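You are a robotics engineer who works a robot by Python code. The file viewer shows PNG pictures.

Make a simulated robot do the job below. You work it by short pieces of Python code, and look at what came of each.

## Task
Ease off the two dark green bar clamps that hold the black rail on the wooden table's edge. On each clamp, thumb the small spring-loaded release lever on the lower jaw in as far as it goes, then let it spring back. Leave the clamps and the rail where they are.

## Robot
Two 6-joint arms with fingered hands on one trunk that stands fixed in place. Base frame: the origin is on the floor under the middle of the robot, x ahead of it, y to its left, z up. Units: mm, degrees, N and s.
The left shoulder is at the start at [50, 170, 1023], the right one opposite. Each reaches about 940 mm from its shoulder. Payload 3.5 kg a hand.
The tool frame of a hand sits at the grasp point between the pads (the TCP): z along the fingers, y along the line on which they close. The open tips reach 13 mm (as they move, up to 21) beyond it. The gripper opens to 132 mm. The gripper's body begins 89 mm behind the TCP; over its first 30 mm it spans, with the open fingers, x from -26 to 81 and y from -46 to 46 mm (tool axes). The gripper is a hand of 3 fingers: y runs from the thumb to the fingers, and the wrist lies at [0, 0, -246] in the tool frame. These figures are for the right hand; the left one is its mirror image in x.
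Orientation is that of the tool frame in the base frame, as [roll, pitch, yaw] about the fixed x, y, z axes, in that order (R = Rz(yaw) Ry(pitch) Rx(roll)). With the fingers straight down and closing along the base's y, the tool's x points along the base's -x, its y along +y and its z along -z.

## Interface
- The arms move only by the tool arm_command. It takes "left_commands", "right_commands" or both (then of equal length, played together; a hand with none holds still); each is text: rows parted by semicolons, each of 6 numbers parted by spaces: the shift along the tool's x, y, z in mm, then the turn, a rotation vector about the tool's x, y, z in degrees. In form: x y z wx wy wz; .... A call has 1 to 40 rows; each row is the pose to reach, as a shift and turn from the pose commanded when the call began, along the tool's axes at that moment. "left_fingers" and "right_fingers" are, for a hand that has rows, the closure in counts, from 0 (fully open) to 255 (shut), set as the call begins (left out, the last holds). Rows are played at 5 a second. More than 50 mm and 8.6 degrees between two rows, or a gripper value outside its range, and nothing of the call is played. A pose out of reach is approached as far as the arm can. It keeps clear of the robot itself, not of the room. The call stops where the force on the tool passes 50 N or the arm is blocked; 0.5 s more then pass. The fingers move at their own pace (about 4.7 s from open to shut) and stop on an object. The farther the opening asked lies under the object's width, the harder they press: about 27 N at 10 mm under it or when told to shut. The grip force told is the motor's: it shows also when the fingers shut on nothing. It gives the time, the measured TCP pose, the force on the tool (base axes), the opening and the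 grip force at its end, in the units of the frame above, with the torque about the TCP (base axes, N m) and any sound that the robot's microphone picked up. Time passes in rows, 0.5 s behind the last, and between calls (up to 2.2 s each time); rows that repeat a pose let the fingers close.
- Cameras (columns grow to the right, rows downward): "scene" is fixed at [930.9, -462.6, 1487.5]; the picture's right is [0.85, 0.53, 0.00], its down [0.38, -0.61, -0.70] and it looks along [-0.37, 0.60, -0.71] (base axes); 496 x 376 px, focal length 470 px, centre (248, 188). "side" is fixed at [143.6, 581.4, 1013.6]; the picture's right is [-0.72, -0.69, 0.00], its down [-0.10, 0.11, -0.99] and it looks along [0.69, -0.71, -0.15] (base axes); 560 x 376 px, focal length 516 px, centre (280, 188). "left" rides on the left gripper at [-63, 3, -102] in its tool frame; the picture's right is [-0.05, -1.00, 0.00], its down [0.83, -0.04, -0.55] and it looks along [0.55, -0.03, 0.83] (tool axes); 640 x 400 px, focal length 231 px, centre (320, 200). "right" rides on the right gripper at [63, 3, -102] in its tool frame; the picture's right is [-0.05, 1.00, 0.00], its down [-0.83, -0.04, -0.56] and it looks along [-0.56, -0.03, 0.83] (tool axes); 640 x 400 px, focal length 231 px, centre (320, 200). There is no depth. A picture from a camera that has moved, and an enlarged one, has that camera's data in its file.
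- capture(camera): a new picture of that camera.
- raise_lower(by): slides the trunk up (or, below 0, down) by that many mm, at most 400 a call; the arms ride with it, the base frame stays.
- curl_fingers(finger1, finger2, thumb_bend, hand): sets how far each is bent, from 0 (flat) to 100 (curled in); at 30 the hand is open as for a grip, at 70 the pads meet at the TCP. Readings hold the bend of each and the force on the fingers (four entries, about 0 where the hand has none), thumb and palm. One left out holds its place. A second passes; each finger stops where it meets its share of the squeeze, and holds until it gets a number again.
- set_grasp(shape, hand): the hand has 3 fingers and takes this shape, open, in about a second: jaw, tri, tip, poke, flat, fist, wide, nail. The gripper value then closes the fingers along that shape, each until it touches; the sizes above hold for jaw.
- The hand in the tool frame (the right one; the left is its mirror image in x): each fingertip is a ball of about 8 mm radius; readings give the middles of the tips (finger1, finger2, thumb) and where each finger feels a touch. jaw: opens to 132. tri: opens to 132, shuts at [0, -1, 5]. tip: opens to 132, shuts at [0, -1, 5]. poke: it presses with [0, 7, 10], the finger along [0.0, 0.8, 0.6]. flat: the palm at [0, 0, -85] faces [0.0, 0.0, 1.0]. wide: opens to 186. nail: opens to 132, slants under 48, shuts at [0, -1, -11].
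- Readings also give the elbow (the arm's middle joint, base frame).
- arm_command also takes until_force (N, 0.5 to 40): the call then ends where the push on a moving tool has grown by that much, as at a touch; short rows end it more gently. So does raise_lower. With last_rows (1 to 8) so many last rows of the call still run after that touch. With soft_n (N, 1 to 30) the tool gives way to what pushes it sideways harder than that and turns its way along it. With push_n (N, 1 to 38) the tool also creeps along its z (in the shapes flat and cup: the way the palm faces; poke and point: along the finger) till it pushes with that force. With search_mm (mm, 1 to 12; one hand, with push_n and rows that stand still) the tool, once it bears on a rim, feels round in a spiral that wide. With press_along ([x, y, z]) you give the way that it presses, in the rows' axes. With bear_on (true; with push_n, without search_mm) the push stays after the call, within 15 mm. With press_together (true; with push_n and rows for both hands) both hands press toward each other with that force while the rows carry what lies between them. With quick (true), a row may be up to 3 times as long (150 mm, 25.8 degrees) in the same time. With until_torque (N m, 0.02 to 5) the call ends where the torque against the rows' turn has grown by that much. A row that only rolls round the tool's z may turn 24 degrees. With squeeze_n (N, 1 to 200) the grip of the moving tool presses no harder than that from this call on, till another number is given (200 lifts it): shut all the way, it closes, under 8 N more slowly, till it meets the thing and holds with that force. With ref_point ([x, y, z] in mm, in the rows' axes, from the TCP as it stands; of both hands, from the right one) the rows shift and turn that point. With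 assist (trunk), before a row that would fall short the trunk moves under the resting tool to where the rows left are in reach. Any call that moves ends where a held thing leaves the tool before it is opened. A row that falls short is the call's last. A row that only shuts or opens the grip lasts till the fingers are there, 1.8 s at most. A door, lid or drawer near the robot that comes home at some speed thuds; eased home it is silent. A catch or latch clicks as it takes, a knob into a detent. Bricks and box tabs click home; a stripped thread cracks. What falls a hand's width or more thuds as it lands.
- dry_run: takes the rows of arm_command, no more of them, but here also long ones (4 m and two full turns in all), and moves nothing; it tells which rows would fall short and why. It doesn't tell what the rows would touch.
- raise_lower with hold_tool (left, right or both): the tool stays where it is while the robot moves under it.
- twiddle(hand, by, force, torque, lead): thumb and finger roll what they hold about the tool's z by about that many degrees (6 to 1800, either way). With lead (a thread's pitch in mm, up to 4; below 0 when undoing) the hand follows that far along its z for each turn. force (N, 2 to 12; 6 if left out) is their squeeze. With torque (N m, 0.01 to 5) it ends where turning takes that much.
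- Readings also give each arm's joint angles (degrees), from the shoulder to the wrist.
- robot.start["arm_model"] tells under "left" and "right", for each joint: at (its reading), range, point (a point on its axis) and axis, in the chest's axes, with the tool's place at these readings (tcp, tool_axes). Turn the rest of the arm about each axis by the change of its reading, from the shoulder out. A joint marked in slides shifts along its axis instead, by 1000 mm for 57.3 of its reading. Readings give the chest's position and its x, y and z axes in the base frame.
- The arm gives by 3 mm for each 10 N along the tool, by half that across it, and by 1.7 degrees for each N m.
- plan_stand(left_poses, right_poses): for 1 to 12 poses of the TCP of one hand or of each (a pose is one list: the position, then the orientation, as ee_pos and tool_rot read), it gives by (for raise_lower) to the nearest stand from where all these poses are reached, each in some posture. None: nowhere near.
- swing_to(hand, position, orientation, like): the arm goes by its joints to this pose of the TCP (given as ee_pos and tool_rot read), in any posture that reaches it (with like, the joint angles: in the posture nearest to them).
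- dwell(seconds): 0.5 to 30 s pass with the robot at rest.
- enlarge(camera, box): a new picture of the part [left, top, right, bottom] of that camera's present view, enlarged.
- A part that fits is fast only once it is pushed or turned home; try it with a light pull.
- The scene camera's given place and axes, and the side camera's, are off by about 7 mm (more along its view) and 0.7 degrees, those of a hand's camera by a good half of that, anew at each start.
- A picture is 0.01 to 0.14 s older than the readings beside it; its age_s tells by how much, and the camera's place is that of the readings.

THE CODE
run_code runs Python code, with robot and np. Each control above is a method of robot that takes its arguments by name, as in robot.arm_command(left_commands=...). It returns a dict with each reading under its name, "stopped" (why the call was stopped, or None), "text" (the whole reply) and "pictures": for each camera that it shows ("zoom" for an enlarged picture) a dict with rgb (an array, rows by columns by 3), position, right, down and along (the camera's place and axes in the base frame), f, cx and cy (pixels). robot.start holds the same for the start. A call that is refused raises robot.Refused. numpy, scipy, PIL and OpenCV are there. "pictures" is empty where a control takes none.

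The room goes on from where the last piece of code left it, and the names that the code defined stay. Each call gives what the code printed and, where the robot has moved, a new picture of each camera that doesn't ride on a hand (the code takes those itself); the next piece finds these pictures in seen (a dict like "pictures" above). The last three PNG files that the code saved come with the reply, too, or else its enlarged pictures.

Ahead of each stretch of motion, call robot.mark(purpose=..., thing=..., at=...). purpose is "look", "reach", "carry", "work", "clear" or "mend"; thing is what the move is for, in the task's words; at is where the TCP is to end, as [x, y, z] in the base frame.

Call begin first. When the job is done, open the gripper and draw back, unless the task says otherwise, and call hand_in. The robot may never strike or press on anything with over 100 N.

Request:
begin()

```text
The code runs in /workdir/runs/start0.
clock: 0.0
left_ee_pos: [586.6, 323.1, 1029.3]
left_tool_rot: [-179.9, -0.1, 180.0]
left_ft_force: [-0.7, 0.1, 1.1]
left_wrist_torque: [-0.01, -0.03, -0.01]
left_finger_gap: 131.8
left_finger_force: 0.0
left_shape: jaw
left_bend: [30.0, 30.0, 30.0]
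left_finger forces: [0.0, 0.0, 0.0, 0.1, 0.1, 0.1]
left_fingertips: [[-11.8, 74.3, 5.1], [12.1, 74.0, 4.8], [0.2, -75.8, 3.6]]
left_joint angles: [15.9, 114.5, 0.0, 11.1, 0.0, -114.5, 74.1]
left_elbow: [499.2, 297.3, 1237.2]
right_ee_pos: [605.8, -287.7, 953.6]
right_tool_rot: [-180.0, -0.1, 179.9]
right_ft_force: [0.0, -0.5, 0.2]
right_wrist_torque: [0.0, -0.01, -0.01]
right_finger_gap: 131.8
right_finger_force: 0.1
right_shape: jaw
right_bend: [30.0, 30.0, 30.0]
right_finger forces: [0.0, 0.0, 0.0, 0.0, 0.0, 0.0]
right_fingertips: [[11.8, 74.3, 4.1], [-12.9, 73.9, 5.0], [-0.1, -75.4, 4.0]]
right_joint angles: [11.9, 107.5, 0.0, 10.0, 0.0, -107.5, -101.9]
right_elbow: [510.1, -266.4, 1169.9]
trunk travel left (down, up): [-508.0, 202.0]
chest position: [0.6, -0.4, 1022.9]
chest axes: [[1.0, 0.0, -0.001], [0.0, 1.0, -0.0001], [0.001, 0.0001, 1.0]]
at 0 s; pictures: scene, side
```

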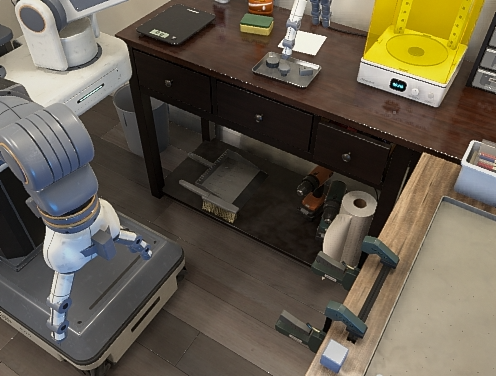

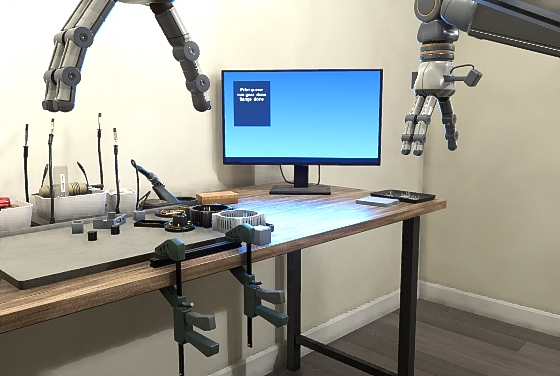

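```python
from PIL import Image
print(robot.start.keys())
for k,p in robot.start['pictures'].items(): print(k,{a:b for a,b in p.items() if a!='rgb'})
print(robot.start['arm_model'])
z1=robot.enlarge(camera='side',box=[140,210,300,376])
z2=robot.enlarge(camera='scene',box=[260,220,420,376])
for z in (z1,z2):
    print({a:(b if a!='rgb' else b.shape) for a,b in z['pictures']['zoom'].items()})
```

```text
dict_keys(['stopped', 'text', 'clock', 'left_ee_pos', 'left_tool_rot', 'left_ft_force', 'left_wrist_torque', 'left_finger_gap', 'left_finger_force', 'left_shape', 'left_bend', 'left_finger forces', 'left_fingertips', 'left_joint angles', 'left_elbow', 'right_ee_pos', 'right_tool_rot', 'right_ft_force', 'right_wrist_torque', 'right_finger_gap', 'right_finger_force', 'right_shape', 'right_bend', 'right_finger forces', 'right_fingertips', 'right_joint angles', 'right_elbow', 'trunk travel left (down, up)', 'chest position', 'chest axes', 'pictures', 'arm_model'])
scene {'position': array([ 930.9, -462.6, 1487.5]), 'right': array([0.8505, 0.5261, 0.    ]), 'down': array([ 0.3756, -0.6072, -0.7001]), 'along': array([-0.3683,  0.5954, -0.714 ]), 'f': 470.0, 'cx': 248.0, 'cy': 188.0, 'age_s': 0.021}
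right {'position': array([ 543.6, -283.2, 1057.5]), 'right': array([ 5.230e-02,  9.987e-01, -7.000e-04]), 'down': array([ 0.8315, -0.0432,  0.554 ]), 'along': array([ 0.5531, -0.0296, -0.8326]), 'f': 231.3, 'cx': 320.0, 'cy': 200.0, 'age_s': 0.04}
left {'position': array([ 650.4,  327.1, 1131.4]), 'right': array([ 0.052 , -0.9986,  0.0012]), 'down': array([-0.8305, -0.0426,  0.5553]), 'along': array([-0.5546, -0.0299, -0.8317]), 'f': 231.3, 'cx': 320.0, 'cy': 200.0, 'age_s': 0.033}
side {'position': array([ 143.6,  581.4, 1013.6]), 'right': array([-0.7194, -0.6946,  0.    ]), 'down': array([-0.1043,  0.108 , -0.9887]), 'along': array([ 0.6867, -0.7113, -0.1501]), 'f': 516.5, 'cx': 280.0, 'cy': 188.0, 'age_s': 0.048}
{'left': {'at': [15.95, 114.52, 0.0, 11.07, 0.0, -114.52, 74.05], 'range': [[-107.0, 107.0], [38.0, 138.0], [0.0, 0.0], [0.0, 16.0], [-164.0, 164.0], [-115.0, 115.0], [-172.0, 172.0]], 'point': [[49.1, 170.0, -129.2], [49.0, 169.9, 0.8], [311.3, 244.9, 125.6], [497.6, 298.2, 214.3], [497.6, 298.2, 214.3], [585.1, 323.2, 255.9], [585.1, 323.2, 190.9]], 'axis': [[-0.001, -0.0001, 1.0], [0.2748, -0.9615, 0.0002], [0.0, 0.0, 0.0], [0.8744, 0.25, 0.416], [-0.8744, -0.25, -0.416], [0.2748, -0.9615, 0.0002], [-0.001, -0.0001, 1.0]], 'slides': [False, False, False, True, False, False, False], 'tcp': [585.3, 323.2, 9.5], 'tool_axes': [[-1.0, 0.0, -0.001], [0.0, 1.0, 0.0001], [0.001, 0.0001, -1.0]]}, 'right': {'at': [11.86, 107.53, 0.0, 10.0, 0.0, -107.52, -101.86], 'range': [[-107.0, 107.0], [38.0, 138.0], [0.0, 0.0], [0.0, 16.0], [-164.0, 164.0], [-115.0, 115.0], [-172.0, 172.0]], 'point': [[49.1, -170.0, -129.2], [49.0, -170.1, 0.8], [328.8, -228.9, 91.4], [510.2, -267.0, 150.2], [510.2, -267.0, 150.2], [603.5, -286.6, 180.4], [603.6, -286.6, 115.4]], 'axis': [[0.001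, 0.0001, -1.0], [-0.2055, -0.9787, -0.0003], [0.0, 0.0, 0.0], [0.9329, -0.196, 0.3021], [0.9329, -0.196, 0.3021], [-0.2055, -0.9787, -0.0003], [0.0011, 0.0, -1.0]], 'slides': [False, False, False, True, False, False, False], 'tcp': [603.8, -286.6, -66.0], 'tool_axes': [[-1.0, 0.0, -0.0011], [0.0, 1.0, 0.0], [0.0011, 0.0, -1.0]]}}
{'position': array([ 143.6,  581.4, 1013.6]), 'right': array([-0.7194, -0.6946,  0.    ]), 'down': array([-0.1043,  0.108 , -0.9887]), 'along': array([ 0.6867, -0.7113, -0.1501]), 'f': 1170.0, 'cx': 415.9, 'cy': -49.8, 'age_s': 0.048, 'rgb': (376, 560, 3)}
{'position': array([ 930.9, -462.6, 1487.5]), 'right': array([0.8505, 0.5261, 0.    ]), 'down': array([ 0.3756, -0.6072, -0.7001]), 'along': array([-0.3683,  0.5954, -0.714 ]), 'f': 1132.9, 'cx': 26.3, 'cy': -77.1, 'age_s': 0.021, 'rgb': (376, 496, 3)}
at 0 s; pictures: 002_zoom.png, 003_zoom.png
```

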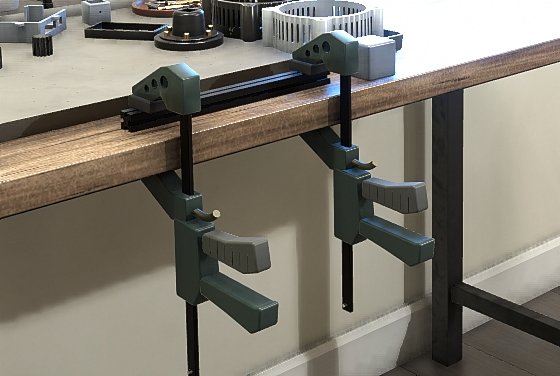

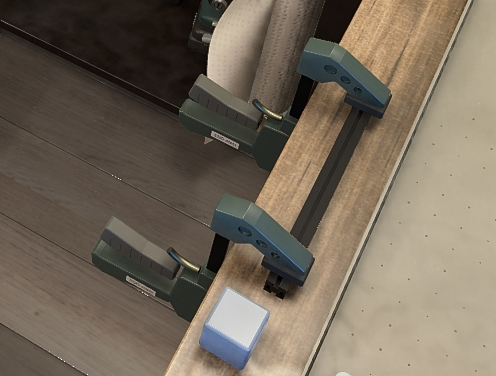

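```python
Z={}
def zoom(cam,box,name):
    z=robot.enlarge(camera=cam,box=box)['pictures']['zoom']; Z[name]=z
    return z
zoom('side',[160,280,240,334],'sA')
zoom('side',[225,258,305,312],'sB')
zoom('scene',[305,236,375,289],'cA')
zoom('scene',[270,300,340,353],'cB')
def cat(names,fn,s=1.5):
    im=np.concatenate([Z[n]['rgb'] for n in names],1)
    Image.fromarray(im).resize((int(im.shape[1]*s),int(im.shape[0]*s)),Image.LANCZOS).save(fn)
cat(['sA','sB'],'s.png');cat(['cA','cB'],'c.png')
Image.fromarray(np.concatenate([robot.start['pictures'][k]['rgb'] for k in ('left','right')],1)).save('h.png')
```

```text
at 0 s; pictures: s.png, c.png, h.png
```

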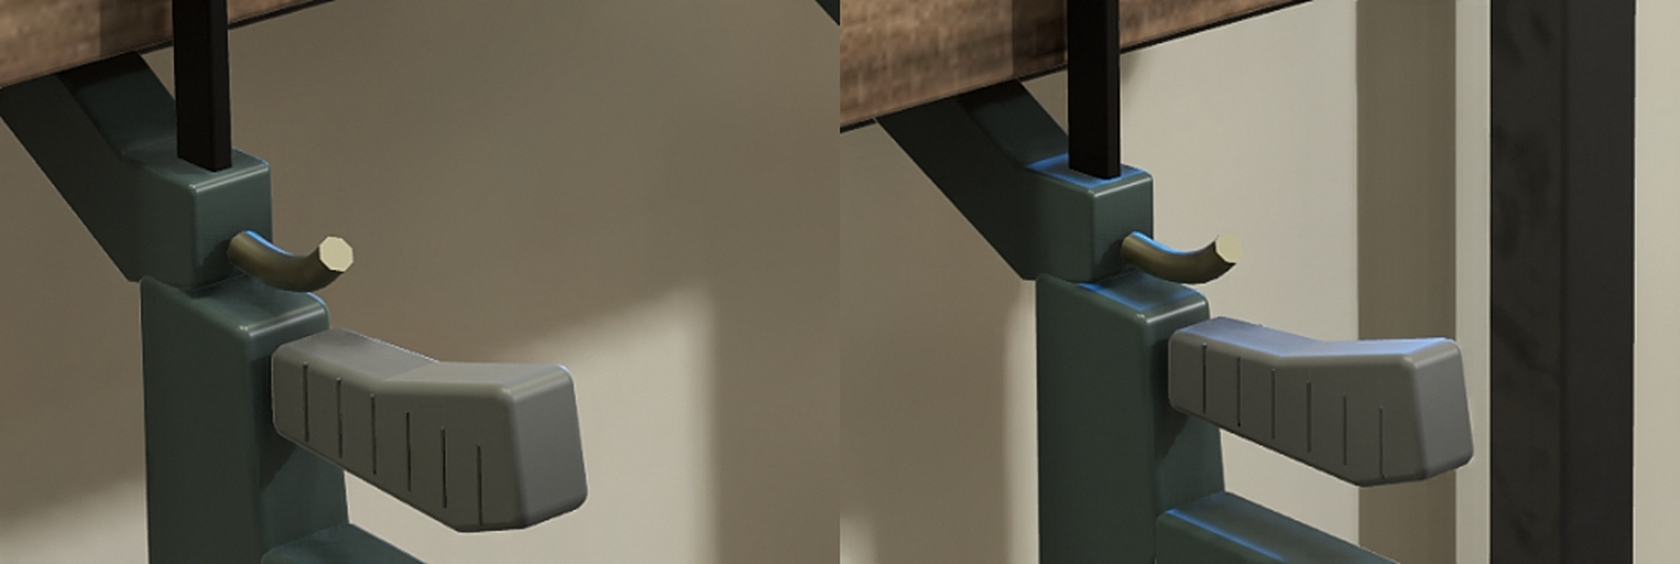

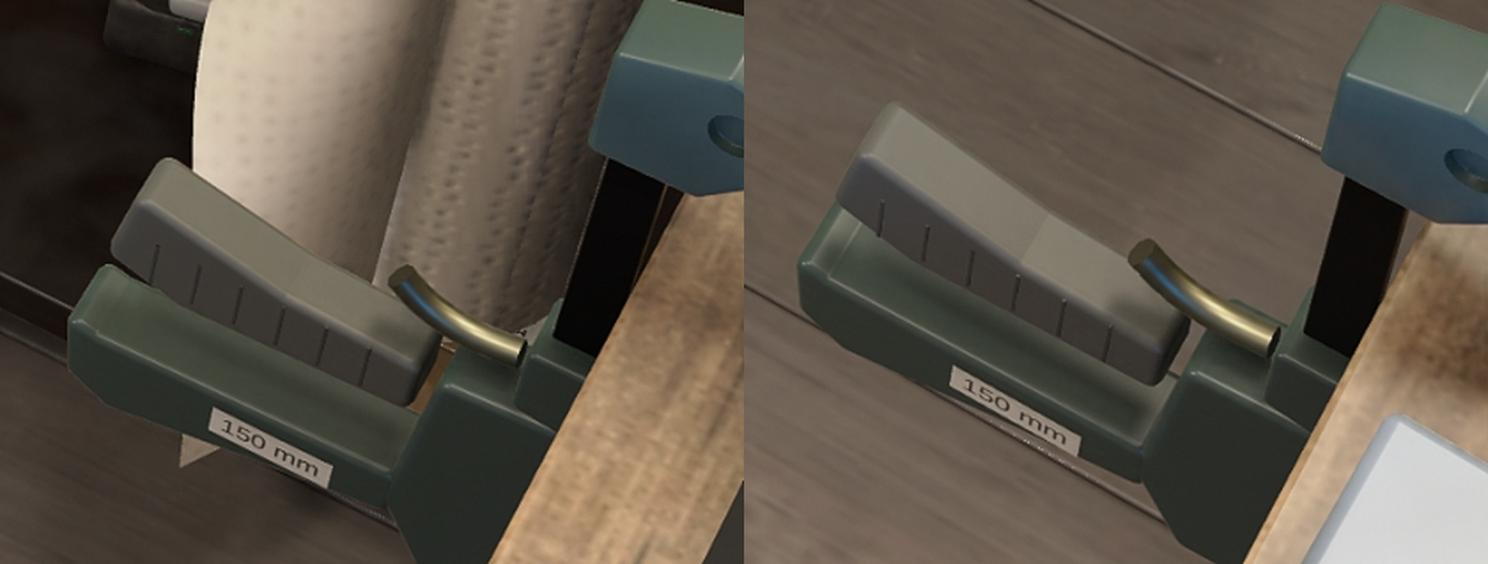

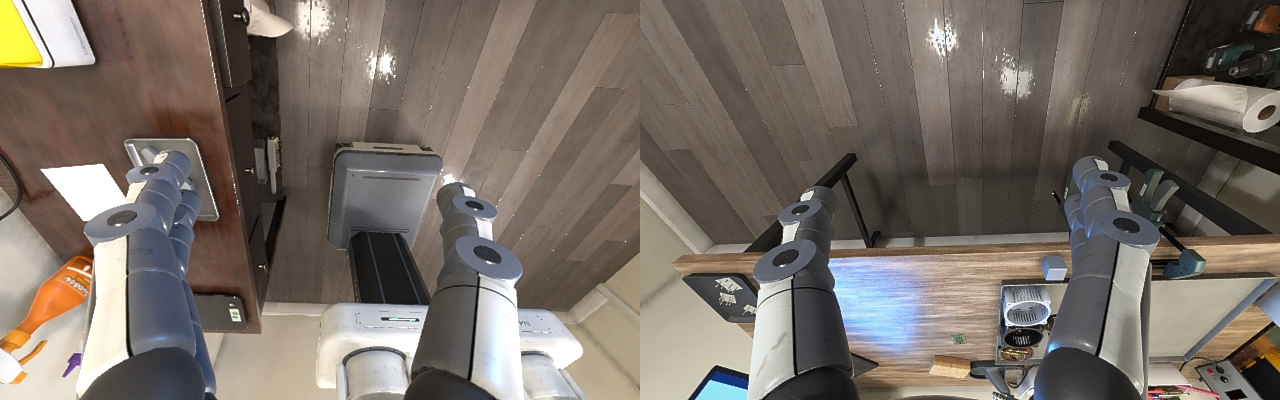

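```python
np.set_printoptions(precision=1,suppress=True)
def ray(p,u,v):
    d=p['along']+p['right']*(u-p['cx'])/p['f']+p['down']*(v-p['cy'])/p['f']
    return np.array(p['position'],float),d/np.linalg.norm(d)
def tri(rs):
    A=np.zeros((3,3));b=np.zeros(3)
    for o,d in rs:
        M=np.eye(3)-np.outer(d,d);A+=M;b+=M@o
    x=np.linalg.solve(A,b)
    return x,[round(float(np.linalg.norm(np.cross(x-o,d))),1) for o,d in rs]
def proj(p,x):
    d=np.array(x)-p['position'];z=d@p['along']
    return np.array([p['cx']+p['f']*(d@p['right'])/z,p['cy']+p['f']*(d@p['down'])/z])
pts={'A tip':((336,254),(402,275)),'A root':((238,246),(522,351)),'A mid':((295,275),(455,321)),
'A trig top end +y':((512,392),(165,158)),'A trig top end -y':((570,368),(140,202)),
'A bar base front -y':((232,167),(553,338)),
'B tip':((1229,249),(1143,250)),'B root':((1130,247),(1275,343)),'B mid':((1187,267),(1200,305)),
'B trig top end +y':((1412,360),(895,102)),'B trig top end -y':((1458,340),(862,157)),
'B bar base front -y':((1120,176),(1303,333))}
P={}
for k,(s,c) in pts.items():
    n=k[0]; s=np.array(s,float);c=np.array(c,float)
    if n=='B': s[0]-=840;c[0]-=744
    P[k],e=tri([ray(Z['s'+n],*(s/1.5)),ray(Z['c'+n],*(c/1.5))]);print(k,P[k],e)
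zoom('side',[150,225,230,300],'sA2');zoom('side',[150,290,240,376],'sA3');cat(['sA2','sA3'],'s.png')
zoom('right',[420,140,580,290],'r');cat(['r'],'r.png',2)
```

```text
A tip [798.5 110.6 704.8] [2.7, 2.7]
A root [824.  110.7 699.2] [2.6, 2.6]
A mid [810.1 110.5 698.4] [3.1, 3.1]
A trig top end +y [747.1 116.7 699. ] [2.3, 2.3]
A trig top end -y [747.7 104.9 698.9] [2.0, 2.0]
A bar base front -y [829.1 108.1 710.3] [2.8, 2.8]
B tip [798.9 -47.1 703. ] [2.2, 2.2]
B root [824.9 -47.6 697. ] [2.2, 2.2]
B mid [810.7 -47.9 696.7] [2.3, 2.3]
B trig top end +y [748. -41. 697.] [1.8, 1.8]
B trig top end -y [748.5 -53.3 697.1] [1.4, 1.4]
B bar base front -y [829.6 -49.7 708.7] [2.2, 2.2]
at 0 s; pictures: s.png, r.png
```

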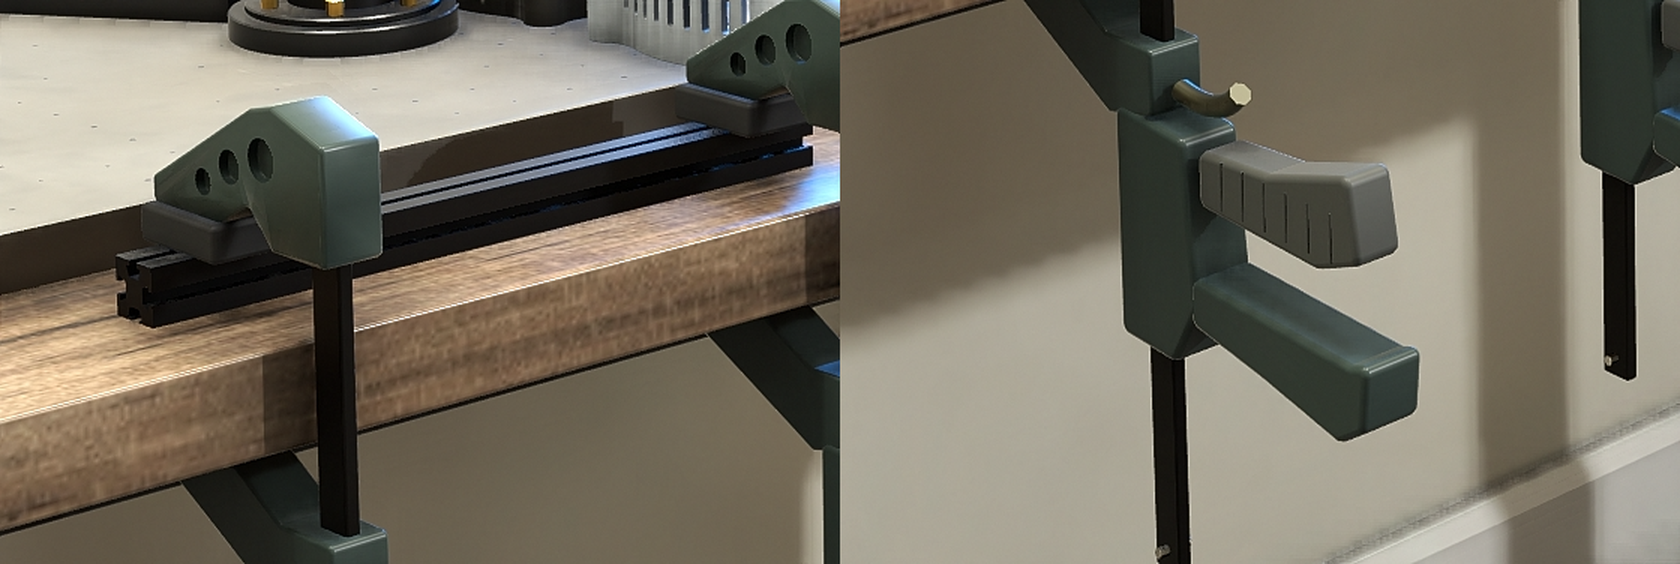

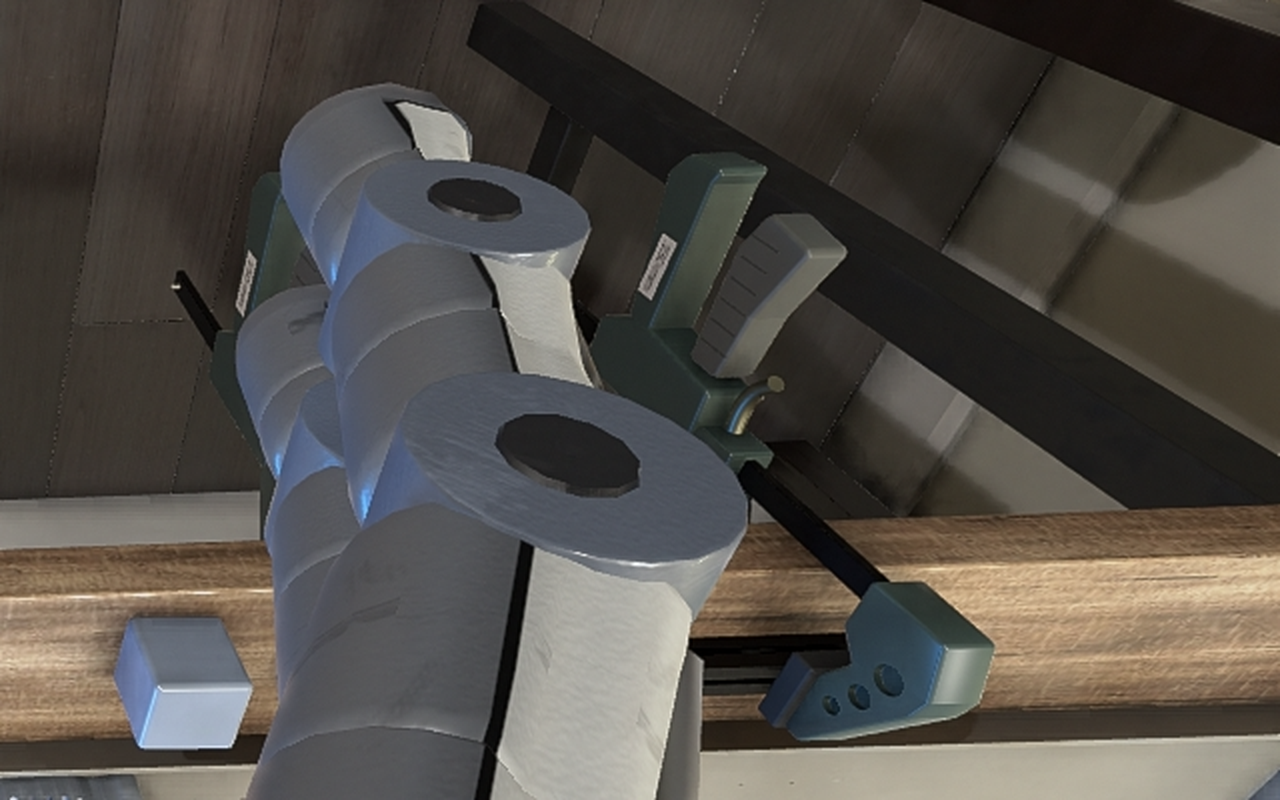

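```python
zoom('side',[380,50,500,165],'h1');zoom('side',[30,0,230,125],'h2');cat(['h1','h2'],'s.png')
zoom('scene',[20,200,170,350],'h3');cat(['h3'],'c.png',2)
def onplane(p,u,v,ax,val):
    o,d=ray(p,u,v);return o+d*(val-o[ax])/d[ax]
# outline of clamp A from the side camera
yA=onplane(Z['sA'],336/1.5,254/1.5,0,798.5)[1];print(yA)
for k,(n,u,v,dy) in {'tip':('sA',336,254,0),'root':('sA',238,246,0),'block top front':('sA',232,177,0),'body top front':('sA',285,318,0),
 'trig top root':('sA',308,337,0),'trig top mid':('sA',412,370,0),'trig top end':('sA',540,380,0),
 'upper jaw front bottom':('sA2',356,262,0),'upper jaw front top':('sA2',351,143,0),'upper top':('sA2',312,100,0),'handle end top':('sA3',1392-840,360,0)}.items():
    print(k,onplane(Z[n],u/1.5,v/1.5,1,yA+dy))
```

```text
107.54544181535903
tip [798.5 107.5 702.9]
root [824.4 107.5 697.2]
block top front [825.5 107.5 708.3]
body top front [812.4 107.5 688.7]
trig top root [806.4 107.5 687.2]
trig top mid [779.8 107.5 689.5]
trig top end [748.5 107.5 696.9]
upper jaw front bottom [823.9 107.5 771.9]
upper jaw front top [824.4 107.5 798.3]
upper top [838.5 107.5 805.3]
handle end top [741.  107.5 652.6]
at 0 s; pictures: s.png, c.png
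```

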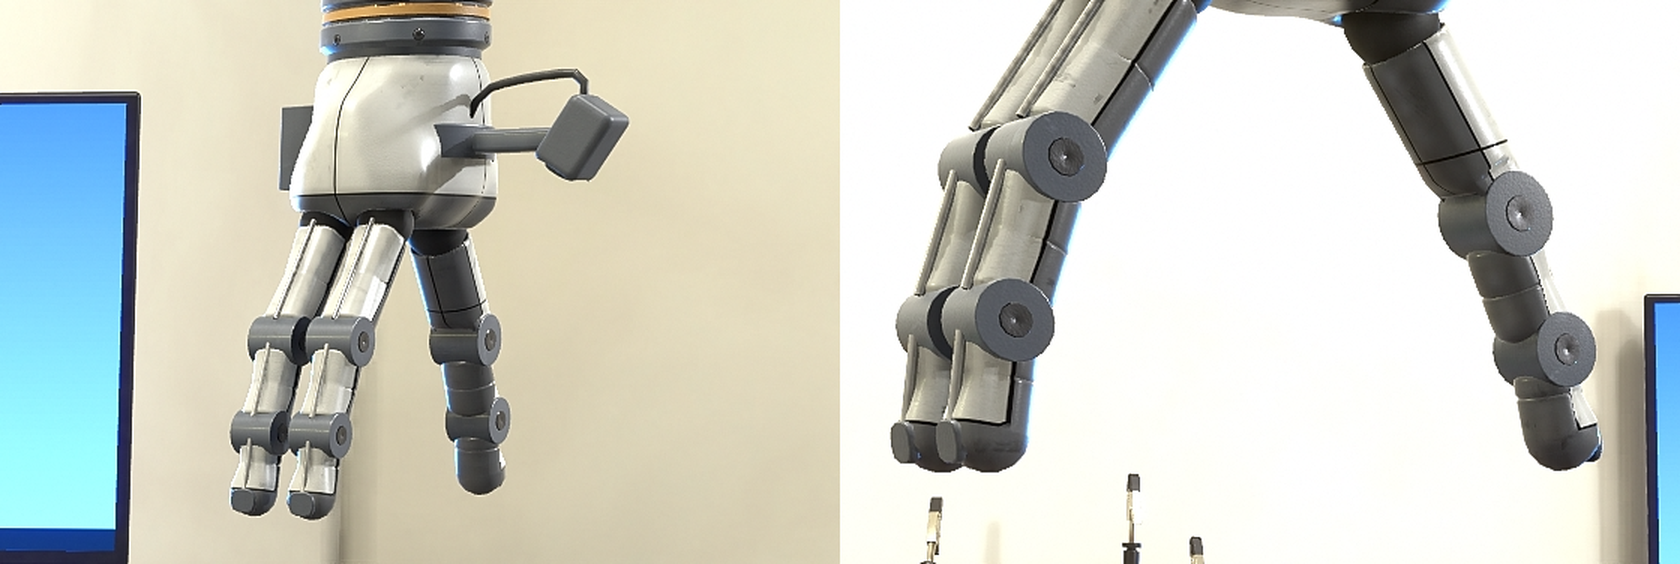

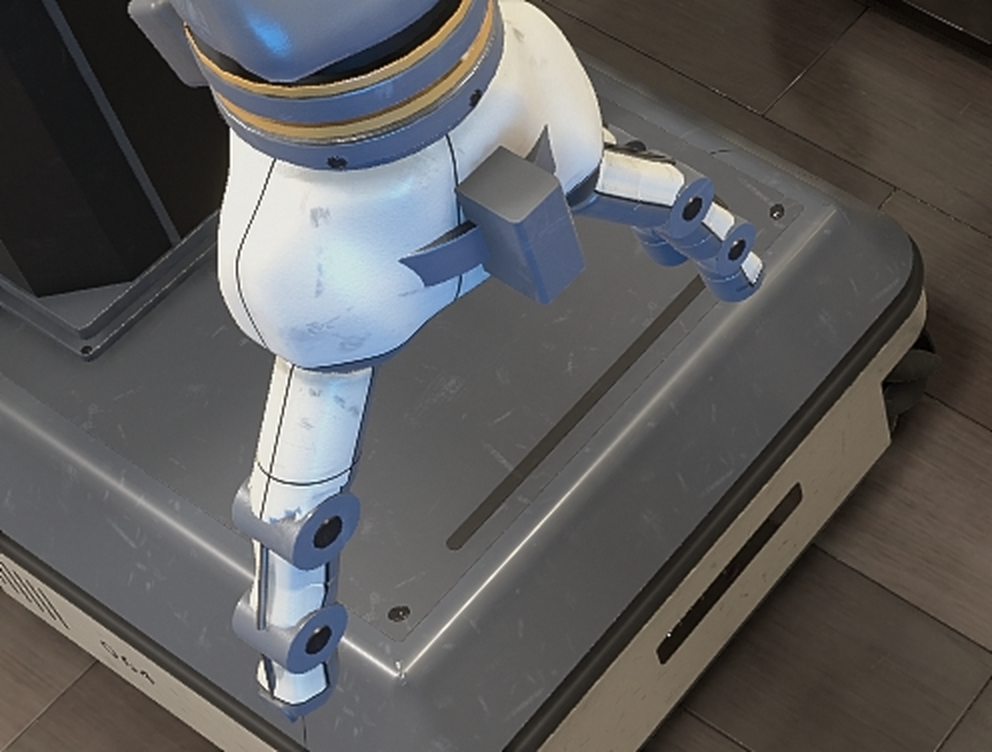

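```python
robot.mark(purpose='reach',thing='release lever of the right bar clamp',at=[790,-47,745])
r=robot.set_grasp(shape='poke',hand='right');print(r['text'])
zoom('side',[380,50,500,165],'h1');cat(['h1'],'s.png',2)
zoom('scene',[20,200,170,350],'h3');cat(['h3'],'c.png',2)
Z['r']=robot.capture(camera='right')['pictures']['right'];cat(['r'],'r.png',1.5)
```

```text
clock: 1.6
left_ee_pos: [586.6, 323.0, 1029.5]
left_tool_rot: [-179.9, -0.1, 180.0]
left_ft_force: [-1.0, -0.1, -0.2]
left_wrist_torque: [0.01, -0.01, 0.0]
left_finger_gap: 131.8
left_finger_force: 0.1
left_shape: jaw
left_bend: [30.0, 30.0, 30.0]
left_finger forces: [0.0, 0.0, 0.0, 0.1, 0.0, 0.0]
left_fingertips: [[-11.8, 74.3, 5.1], [12.1, 74.0, 4.8], [0.2, -75.8, 3.6]]
left_joint angles: [15.9, 114.5, 0.0, 11.1, 0.0, -114.6, 74.1]
left_elbow: [499.2, 297.3, 1237.2]
right_ee_pos: [605.7, -287.7, 954.0]
right_tool_rot: [-180.0, -0.1, 179.9]
right_ft_force: [-0.4, -0.1, 1.0]
right_wrist_torque: [0.01, 0.02, -0.03]
right_finger_gap: 0.0
right_finger_force: 0.1
right_shape: poke
right_bend: [72.0, 72.0, 100.0]
right_finger forces: [0.1, 0.1, 0.0, 0.0, 0.0, 0.1]
right_fingertips: [[11.9, 16.2, -17.9], [-12.4, 16.7, -17.9], [0.0, 24.7, -14.9]]
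right_joint angles: [11.9, 107.6, 0.0, 10.0, 0.0, -107.6, -101.9]
right_elbow: [511.4, -265.0, 1174.0]
trunk travel left (down, up): [-508.0, 202.0]
chest position: [0.6, -0.4, 1022.9]
chest axes: [[1.0, 0.0, -0.001], [0.0, 1.0, -0.0001], [0.001, 0.0001, 1.0]]
at 2 s; pictures: scene, side, s.png, c.png, r.png
```

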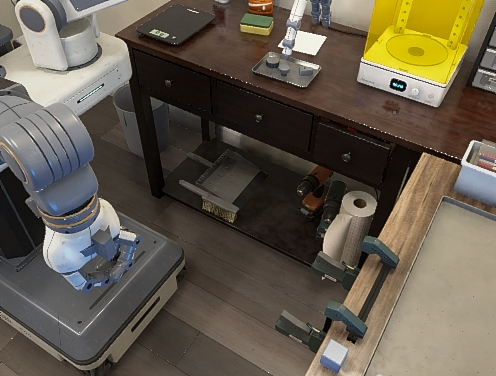

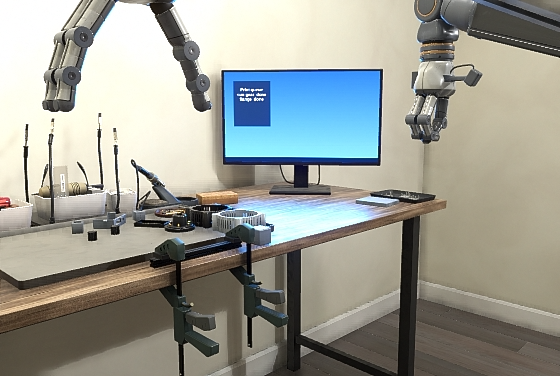

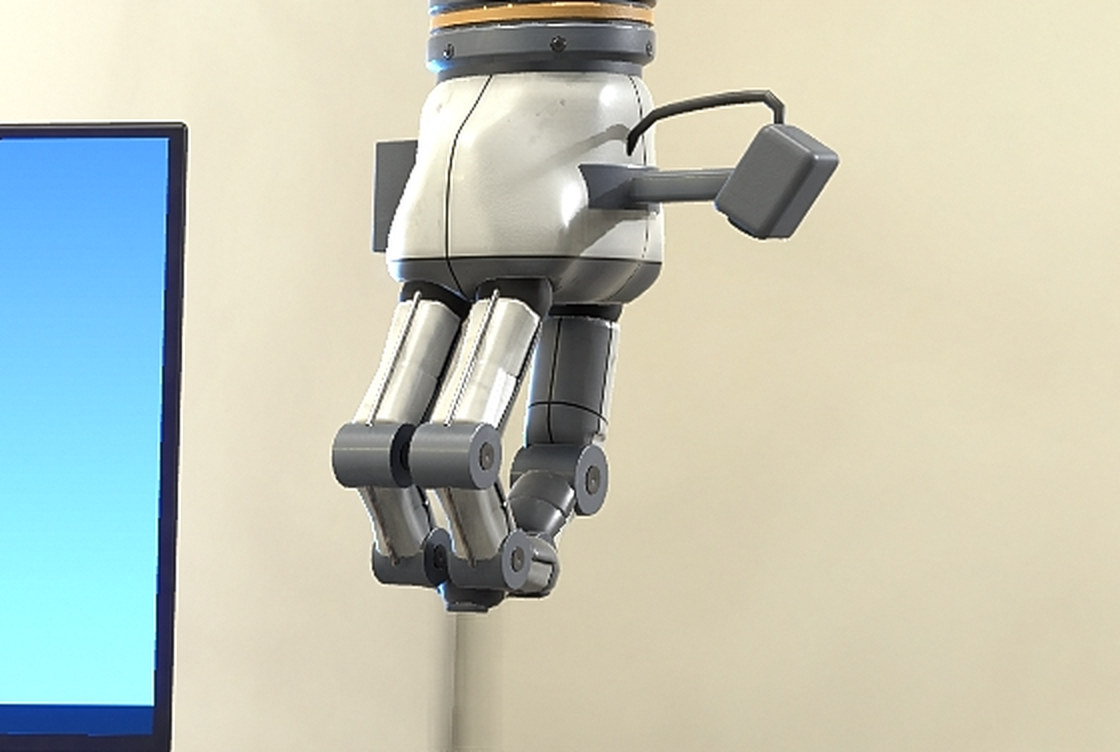

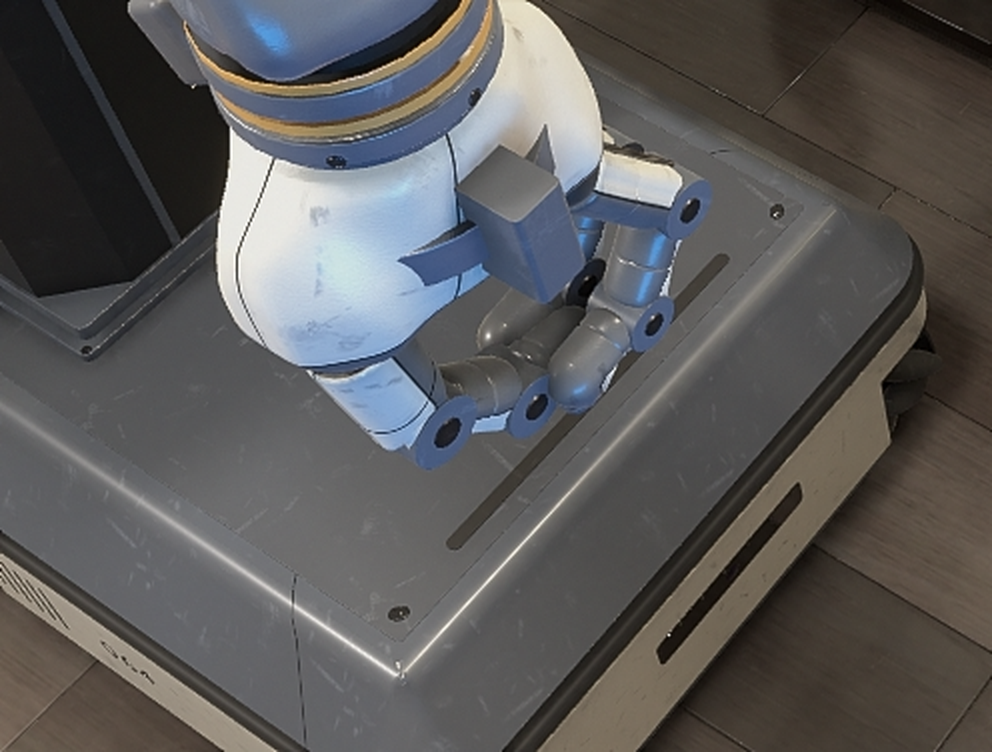

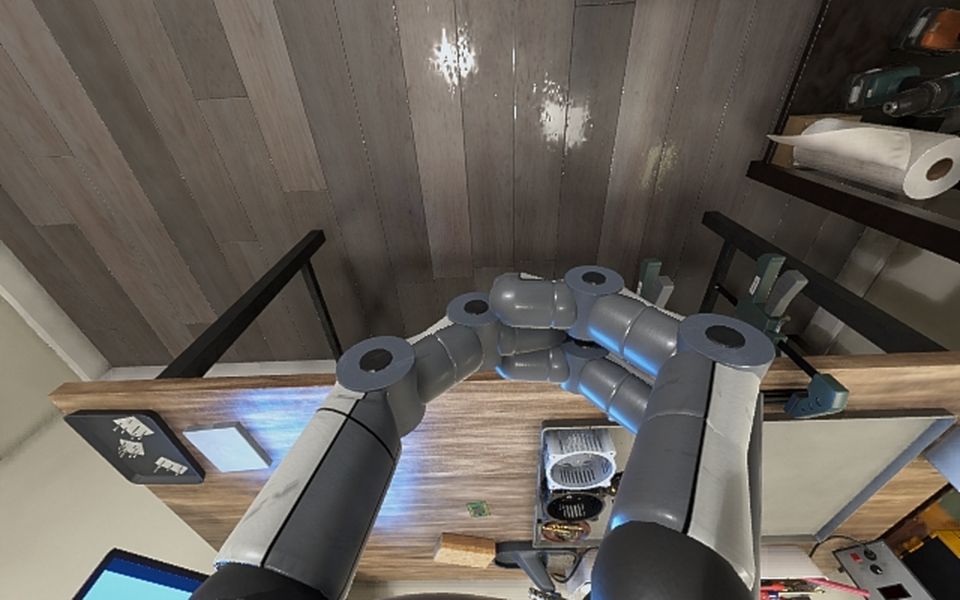

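```python
r=robot.capture(camera='right');print(r['text'])
zoom('right',[200,130,540,340],'r');cat(['r'],'r.png',1.5)
```

```text
taken
at 2 s; pictures: r.png
```

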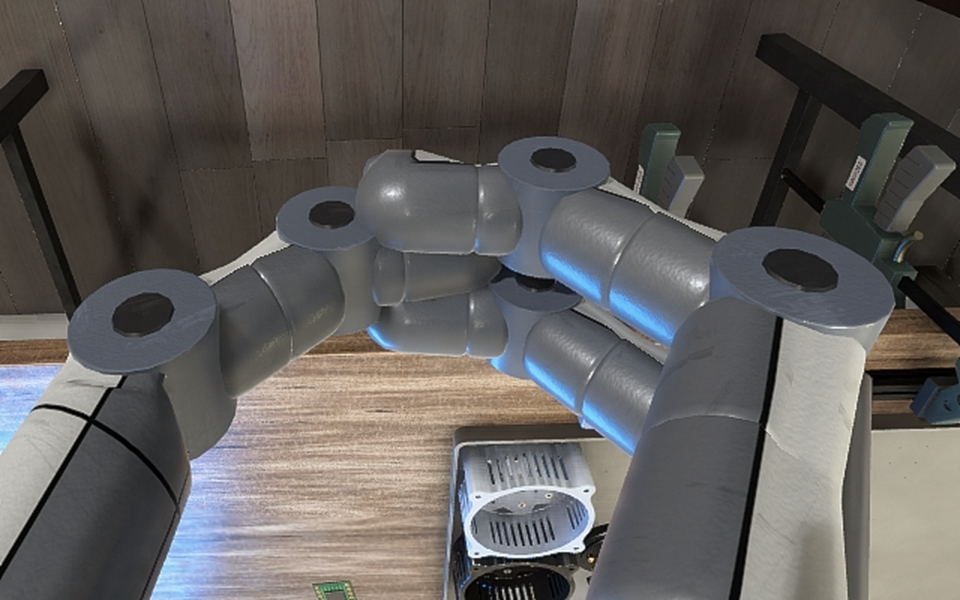

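```python
def show(r,h='right'):
    print('stopped:',r['stopped'])
    for l in r['text'].split('\n'):
        if not l.startswith('left') and not l.startswith('chest axes') and not l.startswith('trunk'): print(l)
r=robot.curl_fingers(thumb_bend=50,hand='right');show(r)
zoom('side',[380,50,500,165],'h1');cat(['h1'],'s.png',2)
zoom('scene',[20,200,170,350],'h3');cat(['h3'],'c.png',2)
Z['r']=robot.capture(camera='right')['pictures']['right'];cat(['r'],'r.png',1.5)
```

```text
stopped: None
clock: 3.5
right_ee_pos: [605.8, -286.4, 954.8]
right_tool_rot: [-180.0, -0.1, 179.9]
right_ft_force: [0.3, -0.5, 0.5]
right_mean force: [-0.13, -0.08, 0.02]
right_wrist_torque: [0.04, 0.0, 0.0]
right_finger_gap: 0.0
right_finger_force: 0.1
right_shape: fingers
right_bend: [76.0, 76.0, 92.0]
right_finger forces: [0.0, 0.0, 0.0, 0.0, 0.0, 0.0]
right_fingertips: [[12.1, 12.1, -22.8], [-11.6, 11.5, -22.7], [-1.2, 19.9, -21.8]]
right_joint angles: [11.8, 107.6, 0.0, 10.0, 0.0, -107.7, -101.8]
right_elbow: [512.6, -267.3, 1172.9]
chest position: [0.6, -0.4, 1022.9]
at 4 s; pictures: scene, side, s.png, c.png, r.png
```

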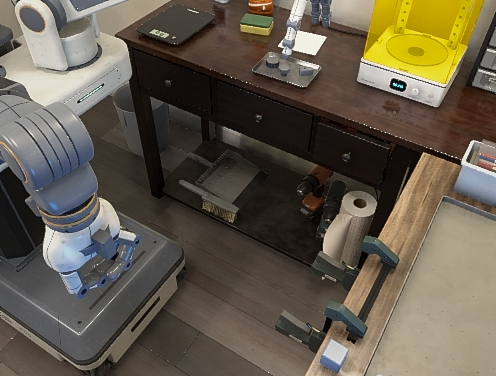

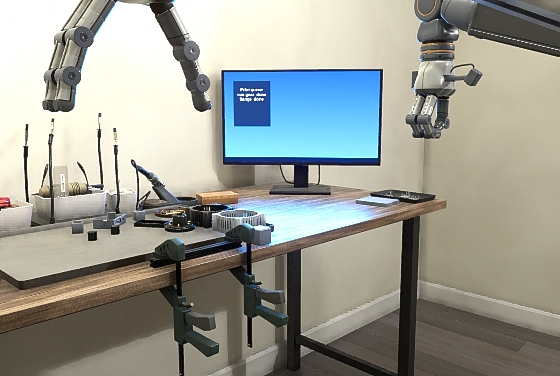

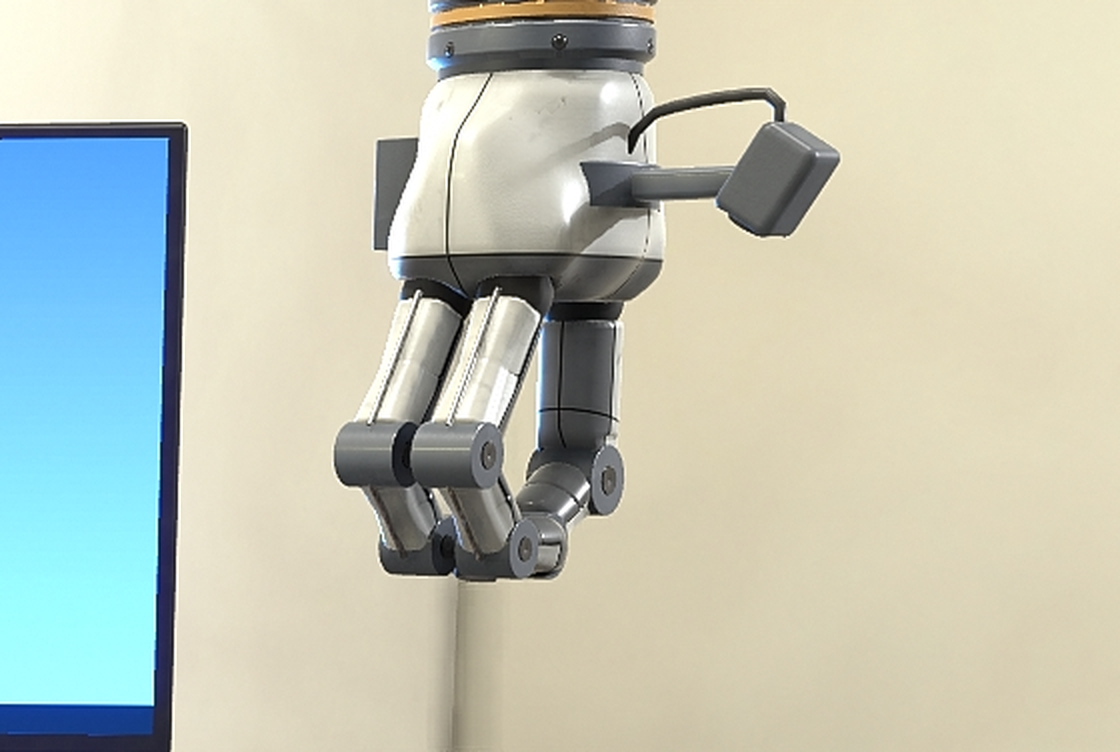

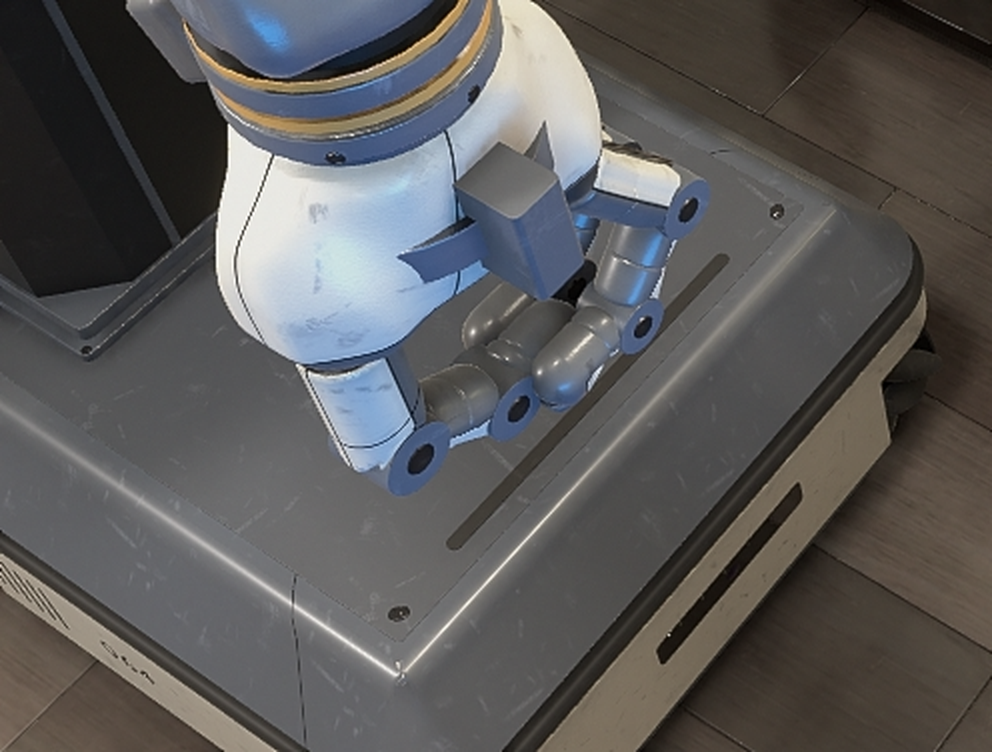

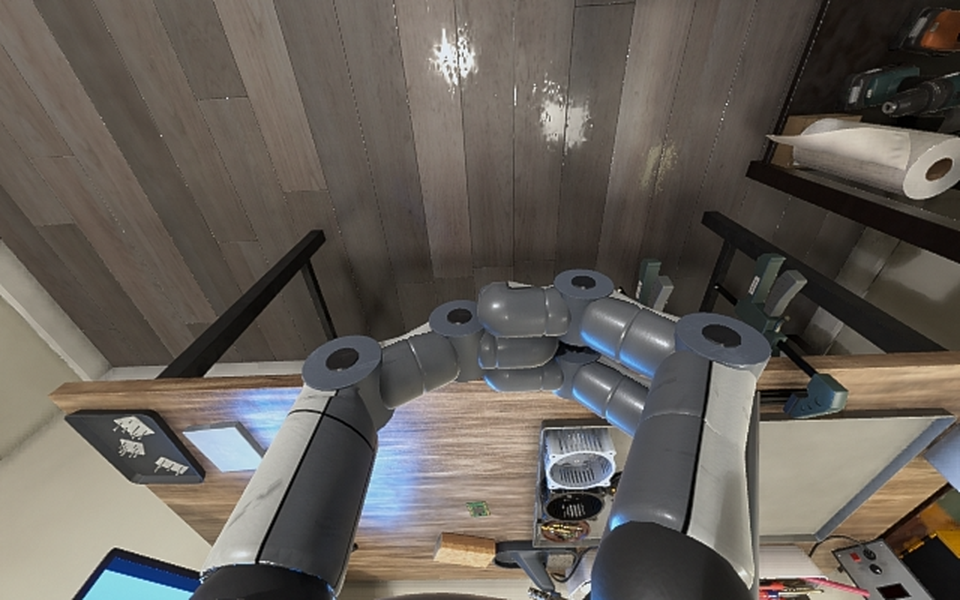

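```python
robot.mark(purpose='mend',thing='thumb caught between the fingers',at=[606,-287,954])
r=robot.curl_fingers(finger1=40,finger2=40,thumb_bend=45,hand='right');show(r)
Z['r']=robot.capture(camera='right')['pictures']['right'];cat(['r'],'r.png',1.5)
```

```text
stopped: None
clock: 4.8
right_ee_pos: [605.8, -286.3, 954.8]
right_tool_rot: [-180.0, -0.1, 179.9]
right_ft_force: [-0.5, 0.1, 0.4]
right_mean force: [-0.03, -0.09, -0.09]
right_wrist_torque: [0.01, -0.02, 0.02]
right_finger_gap: 0.0
right_finger_force: 0.0
right_shape: fingers
right_bend: [72.0, 72.0, 85.0]
right_finger forces: [0.0, 0.0, 0.0, 0.1, 0.1, 0.0]
right_fingertips: [[11.8, 15.1, -12.5], [-12.9, 15.0, -11.4], [0.1, 11.9, -11.2]]
right_joint angles: [11.8, 107.6, 0.0, 10.0, 0.0, -107.7, -101.8]
right_elbow: [512.6, -267.3, 1172.9]
chest position: [0.6, -0.4, 1022.9]
at 5 s; pictures: scene, side, r.png
```

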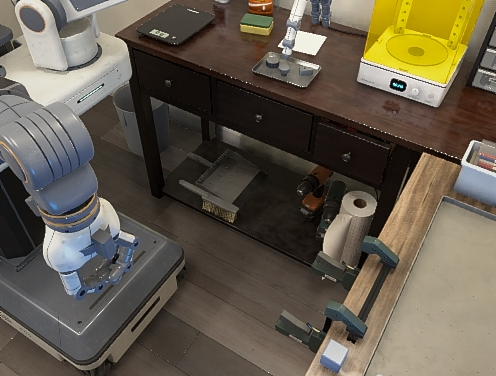

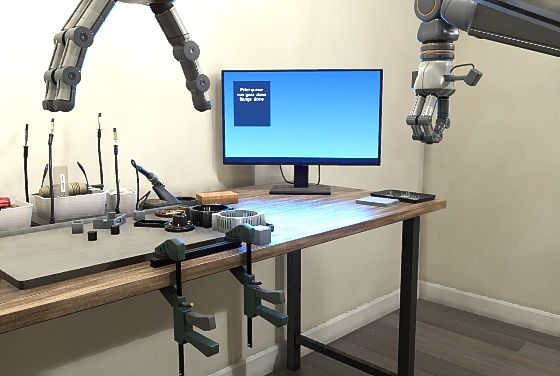

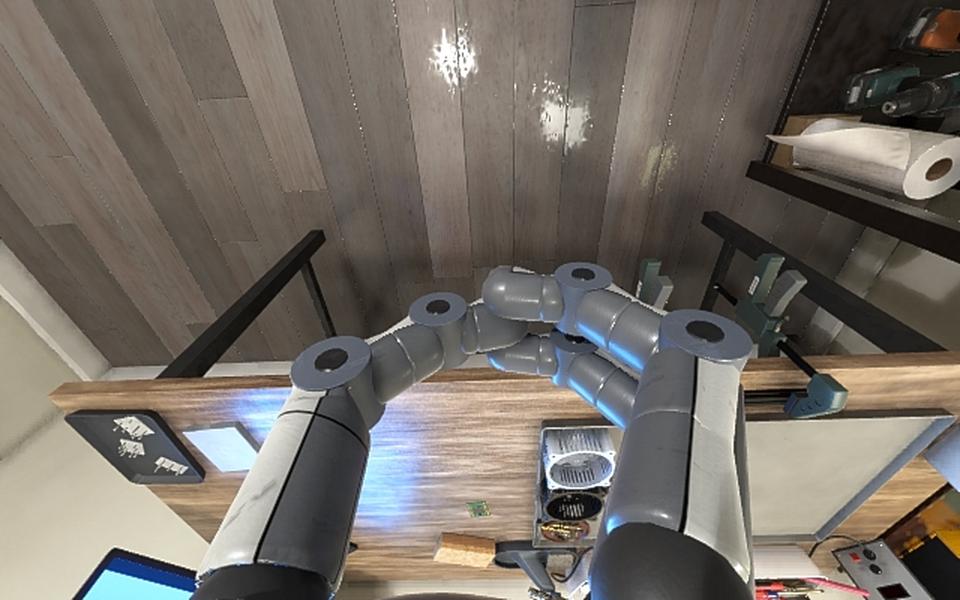

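```python
from scipy.spatial.transform import Rotation as Ro
def Rm(r): return Ro.from_euler('xyz',r['right_tool_rot'],degrees=True).as_matrix()
def thumb(r): return np.array(r['right_ee_pos'])+Rm(r)@np.array(r['right_fingertips'][2])
def fmt(rows): return '; '.join(' '.join('%.2f'%v for v in w) for w in rows)
def line(r,p,R,n):
    R0=Rm(r);d=R0.T@(np.array(p)-r['right_ee_pos']);w=Ro.from_matrix(R0.T@R).as_rotvec(degrees=True)
    s=(1-np.cos(np.pi*np.arange(1,n+1)/n))/2
    return [np.r_[d*t,w*t] for t in s]
a=np.radians(35)
Rt=np.array([[-np.cos(a),0,-np.sin(a)],[0,1,0],[np.sin(a),0,-np.cos(a)]]).T
goal=np.array([796,-47,750])-Rt@np.array([0,-42,12])
rows=line(r,goal,Rt,20)
d=robot.dry_run(right_commands=fmt(rows));print(goal,d['text'])
d=robot.dry_run(right_commands=fmt(line(r,goal+[8,158,-50],Rt,1)));print(d['text'])
```

```text
[789.1  -5.  759.8] every row is in reach
right fingertips at the last pose, as now bent (base frame): [[771.0, 10.0, 764.0], [791.0, 10.0, 777.0], [782.0, 6.0, 770.0]]
every row is in reach
right fingertips at the last pose, as now bent (base frame): [[779.0, 168.0, 714.0], [799.0, 168.0, 728.0], [789.0, 164.0, 720.0]]
at 5 s; pictures: scene, side
```

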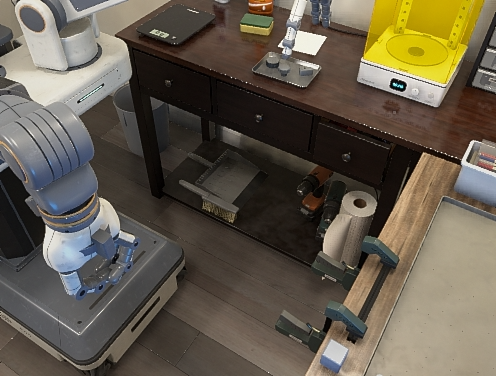

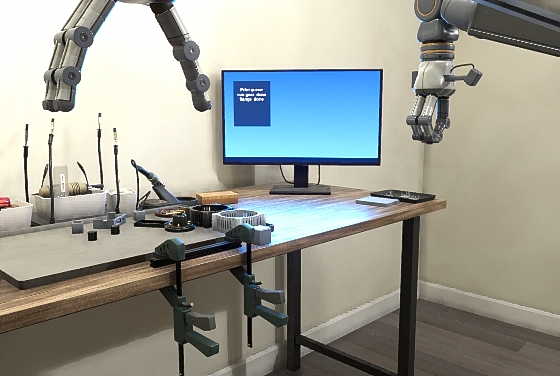

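```python
robot.mark(purpose='reach',thing='release lever of the right bar clamp',at=[float(v) for v in goal])
r=robot.curl_fingers(finger1=90,finger2=90,thumb_bend=45,hand='right');print(r['right_bend'],r['right_fingertips'])
r=robot.arm_command(right_commands=fmt(line(r,goal,Rt,18)));show(r);print(thumb(r))
Z['r']=robot.capture(camera='right')['pictures']['right'];cat(['r'],'r.png',1.5)
zoom('side',[220,230,320,310],'h1');cat(['h1'],'s.png',2)
zoom('scene',[260,270,360,350],'h3');cat(['h3'],'c.png',2)
```

```text
[86.0, 86.0, 41.0] [[12.2, -13.3, -22.2], [-12.3, -13.1, -21.5], [-0.1, -40.9, 1.2]]
stopped: None
clock: 10.1
right_ee_pos: [787.2, -4.4, 761.4]
right_tool_rot: [179.8, 34.9, 180.0]
right_ft_force: [0.1, 0.3, 0.2]
right_wrist_torque: [0.01, 0.02, -0.02]
right_finger_gap: 22.3
right_finger_force: 0.1
right_shape: fingers
right_bend: [90.0, 90.0, 41.0]
right_finger forces: [0.0, 0.1, 0.0, 0.0, 0.1, 0.1]
right_fingertips: [[12.0, -18.0, -25.8], [-12.1, -18.1, -26.0], [0.2, -41.3, 1.3]]
right_joint angles: [-15.4, 84.7, 0.0, 11.5, -11.1, -51.1, -70.2]
right_elbow: [546.9, -30.9, 973.2]
right joints allow a turn about the tool's z of: [240.0, -100.0]
chest position: [0.7, -0.1, 1022.9]
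[787.9 -45.7 760.1]
at 10 s; pictures: scene, side, r.png, s.png, c.png
```

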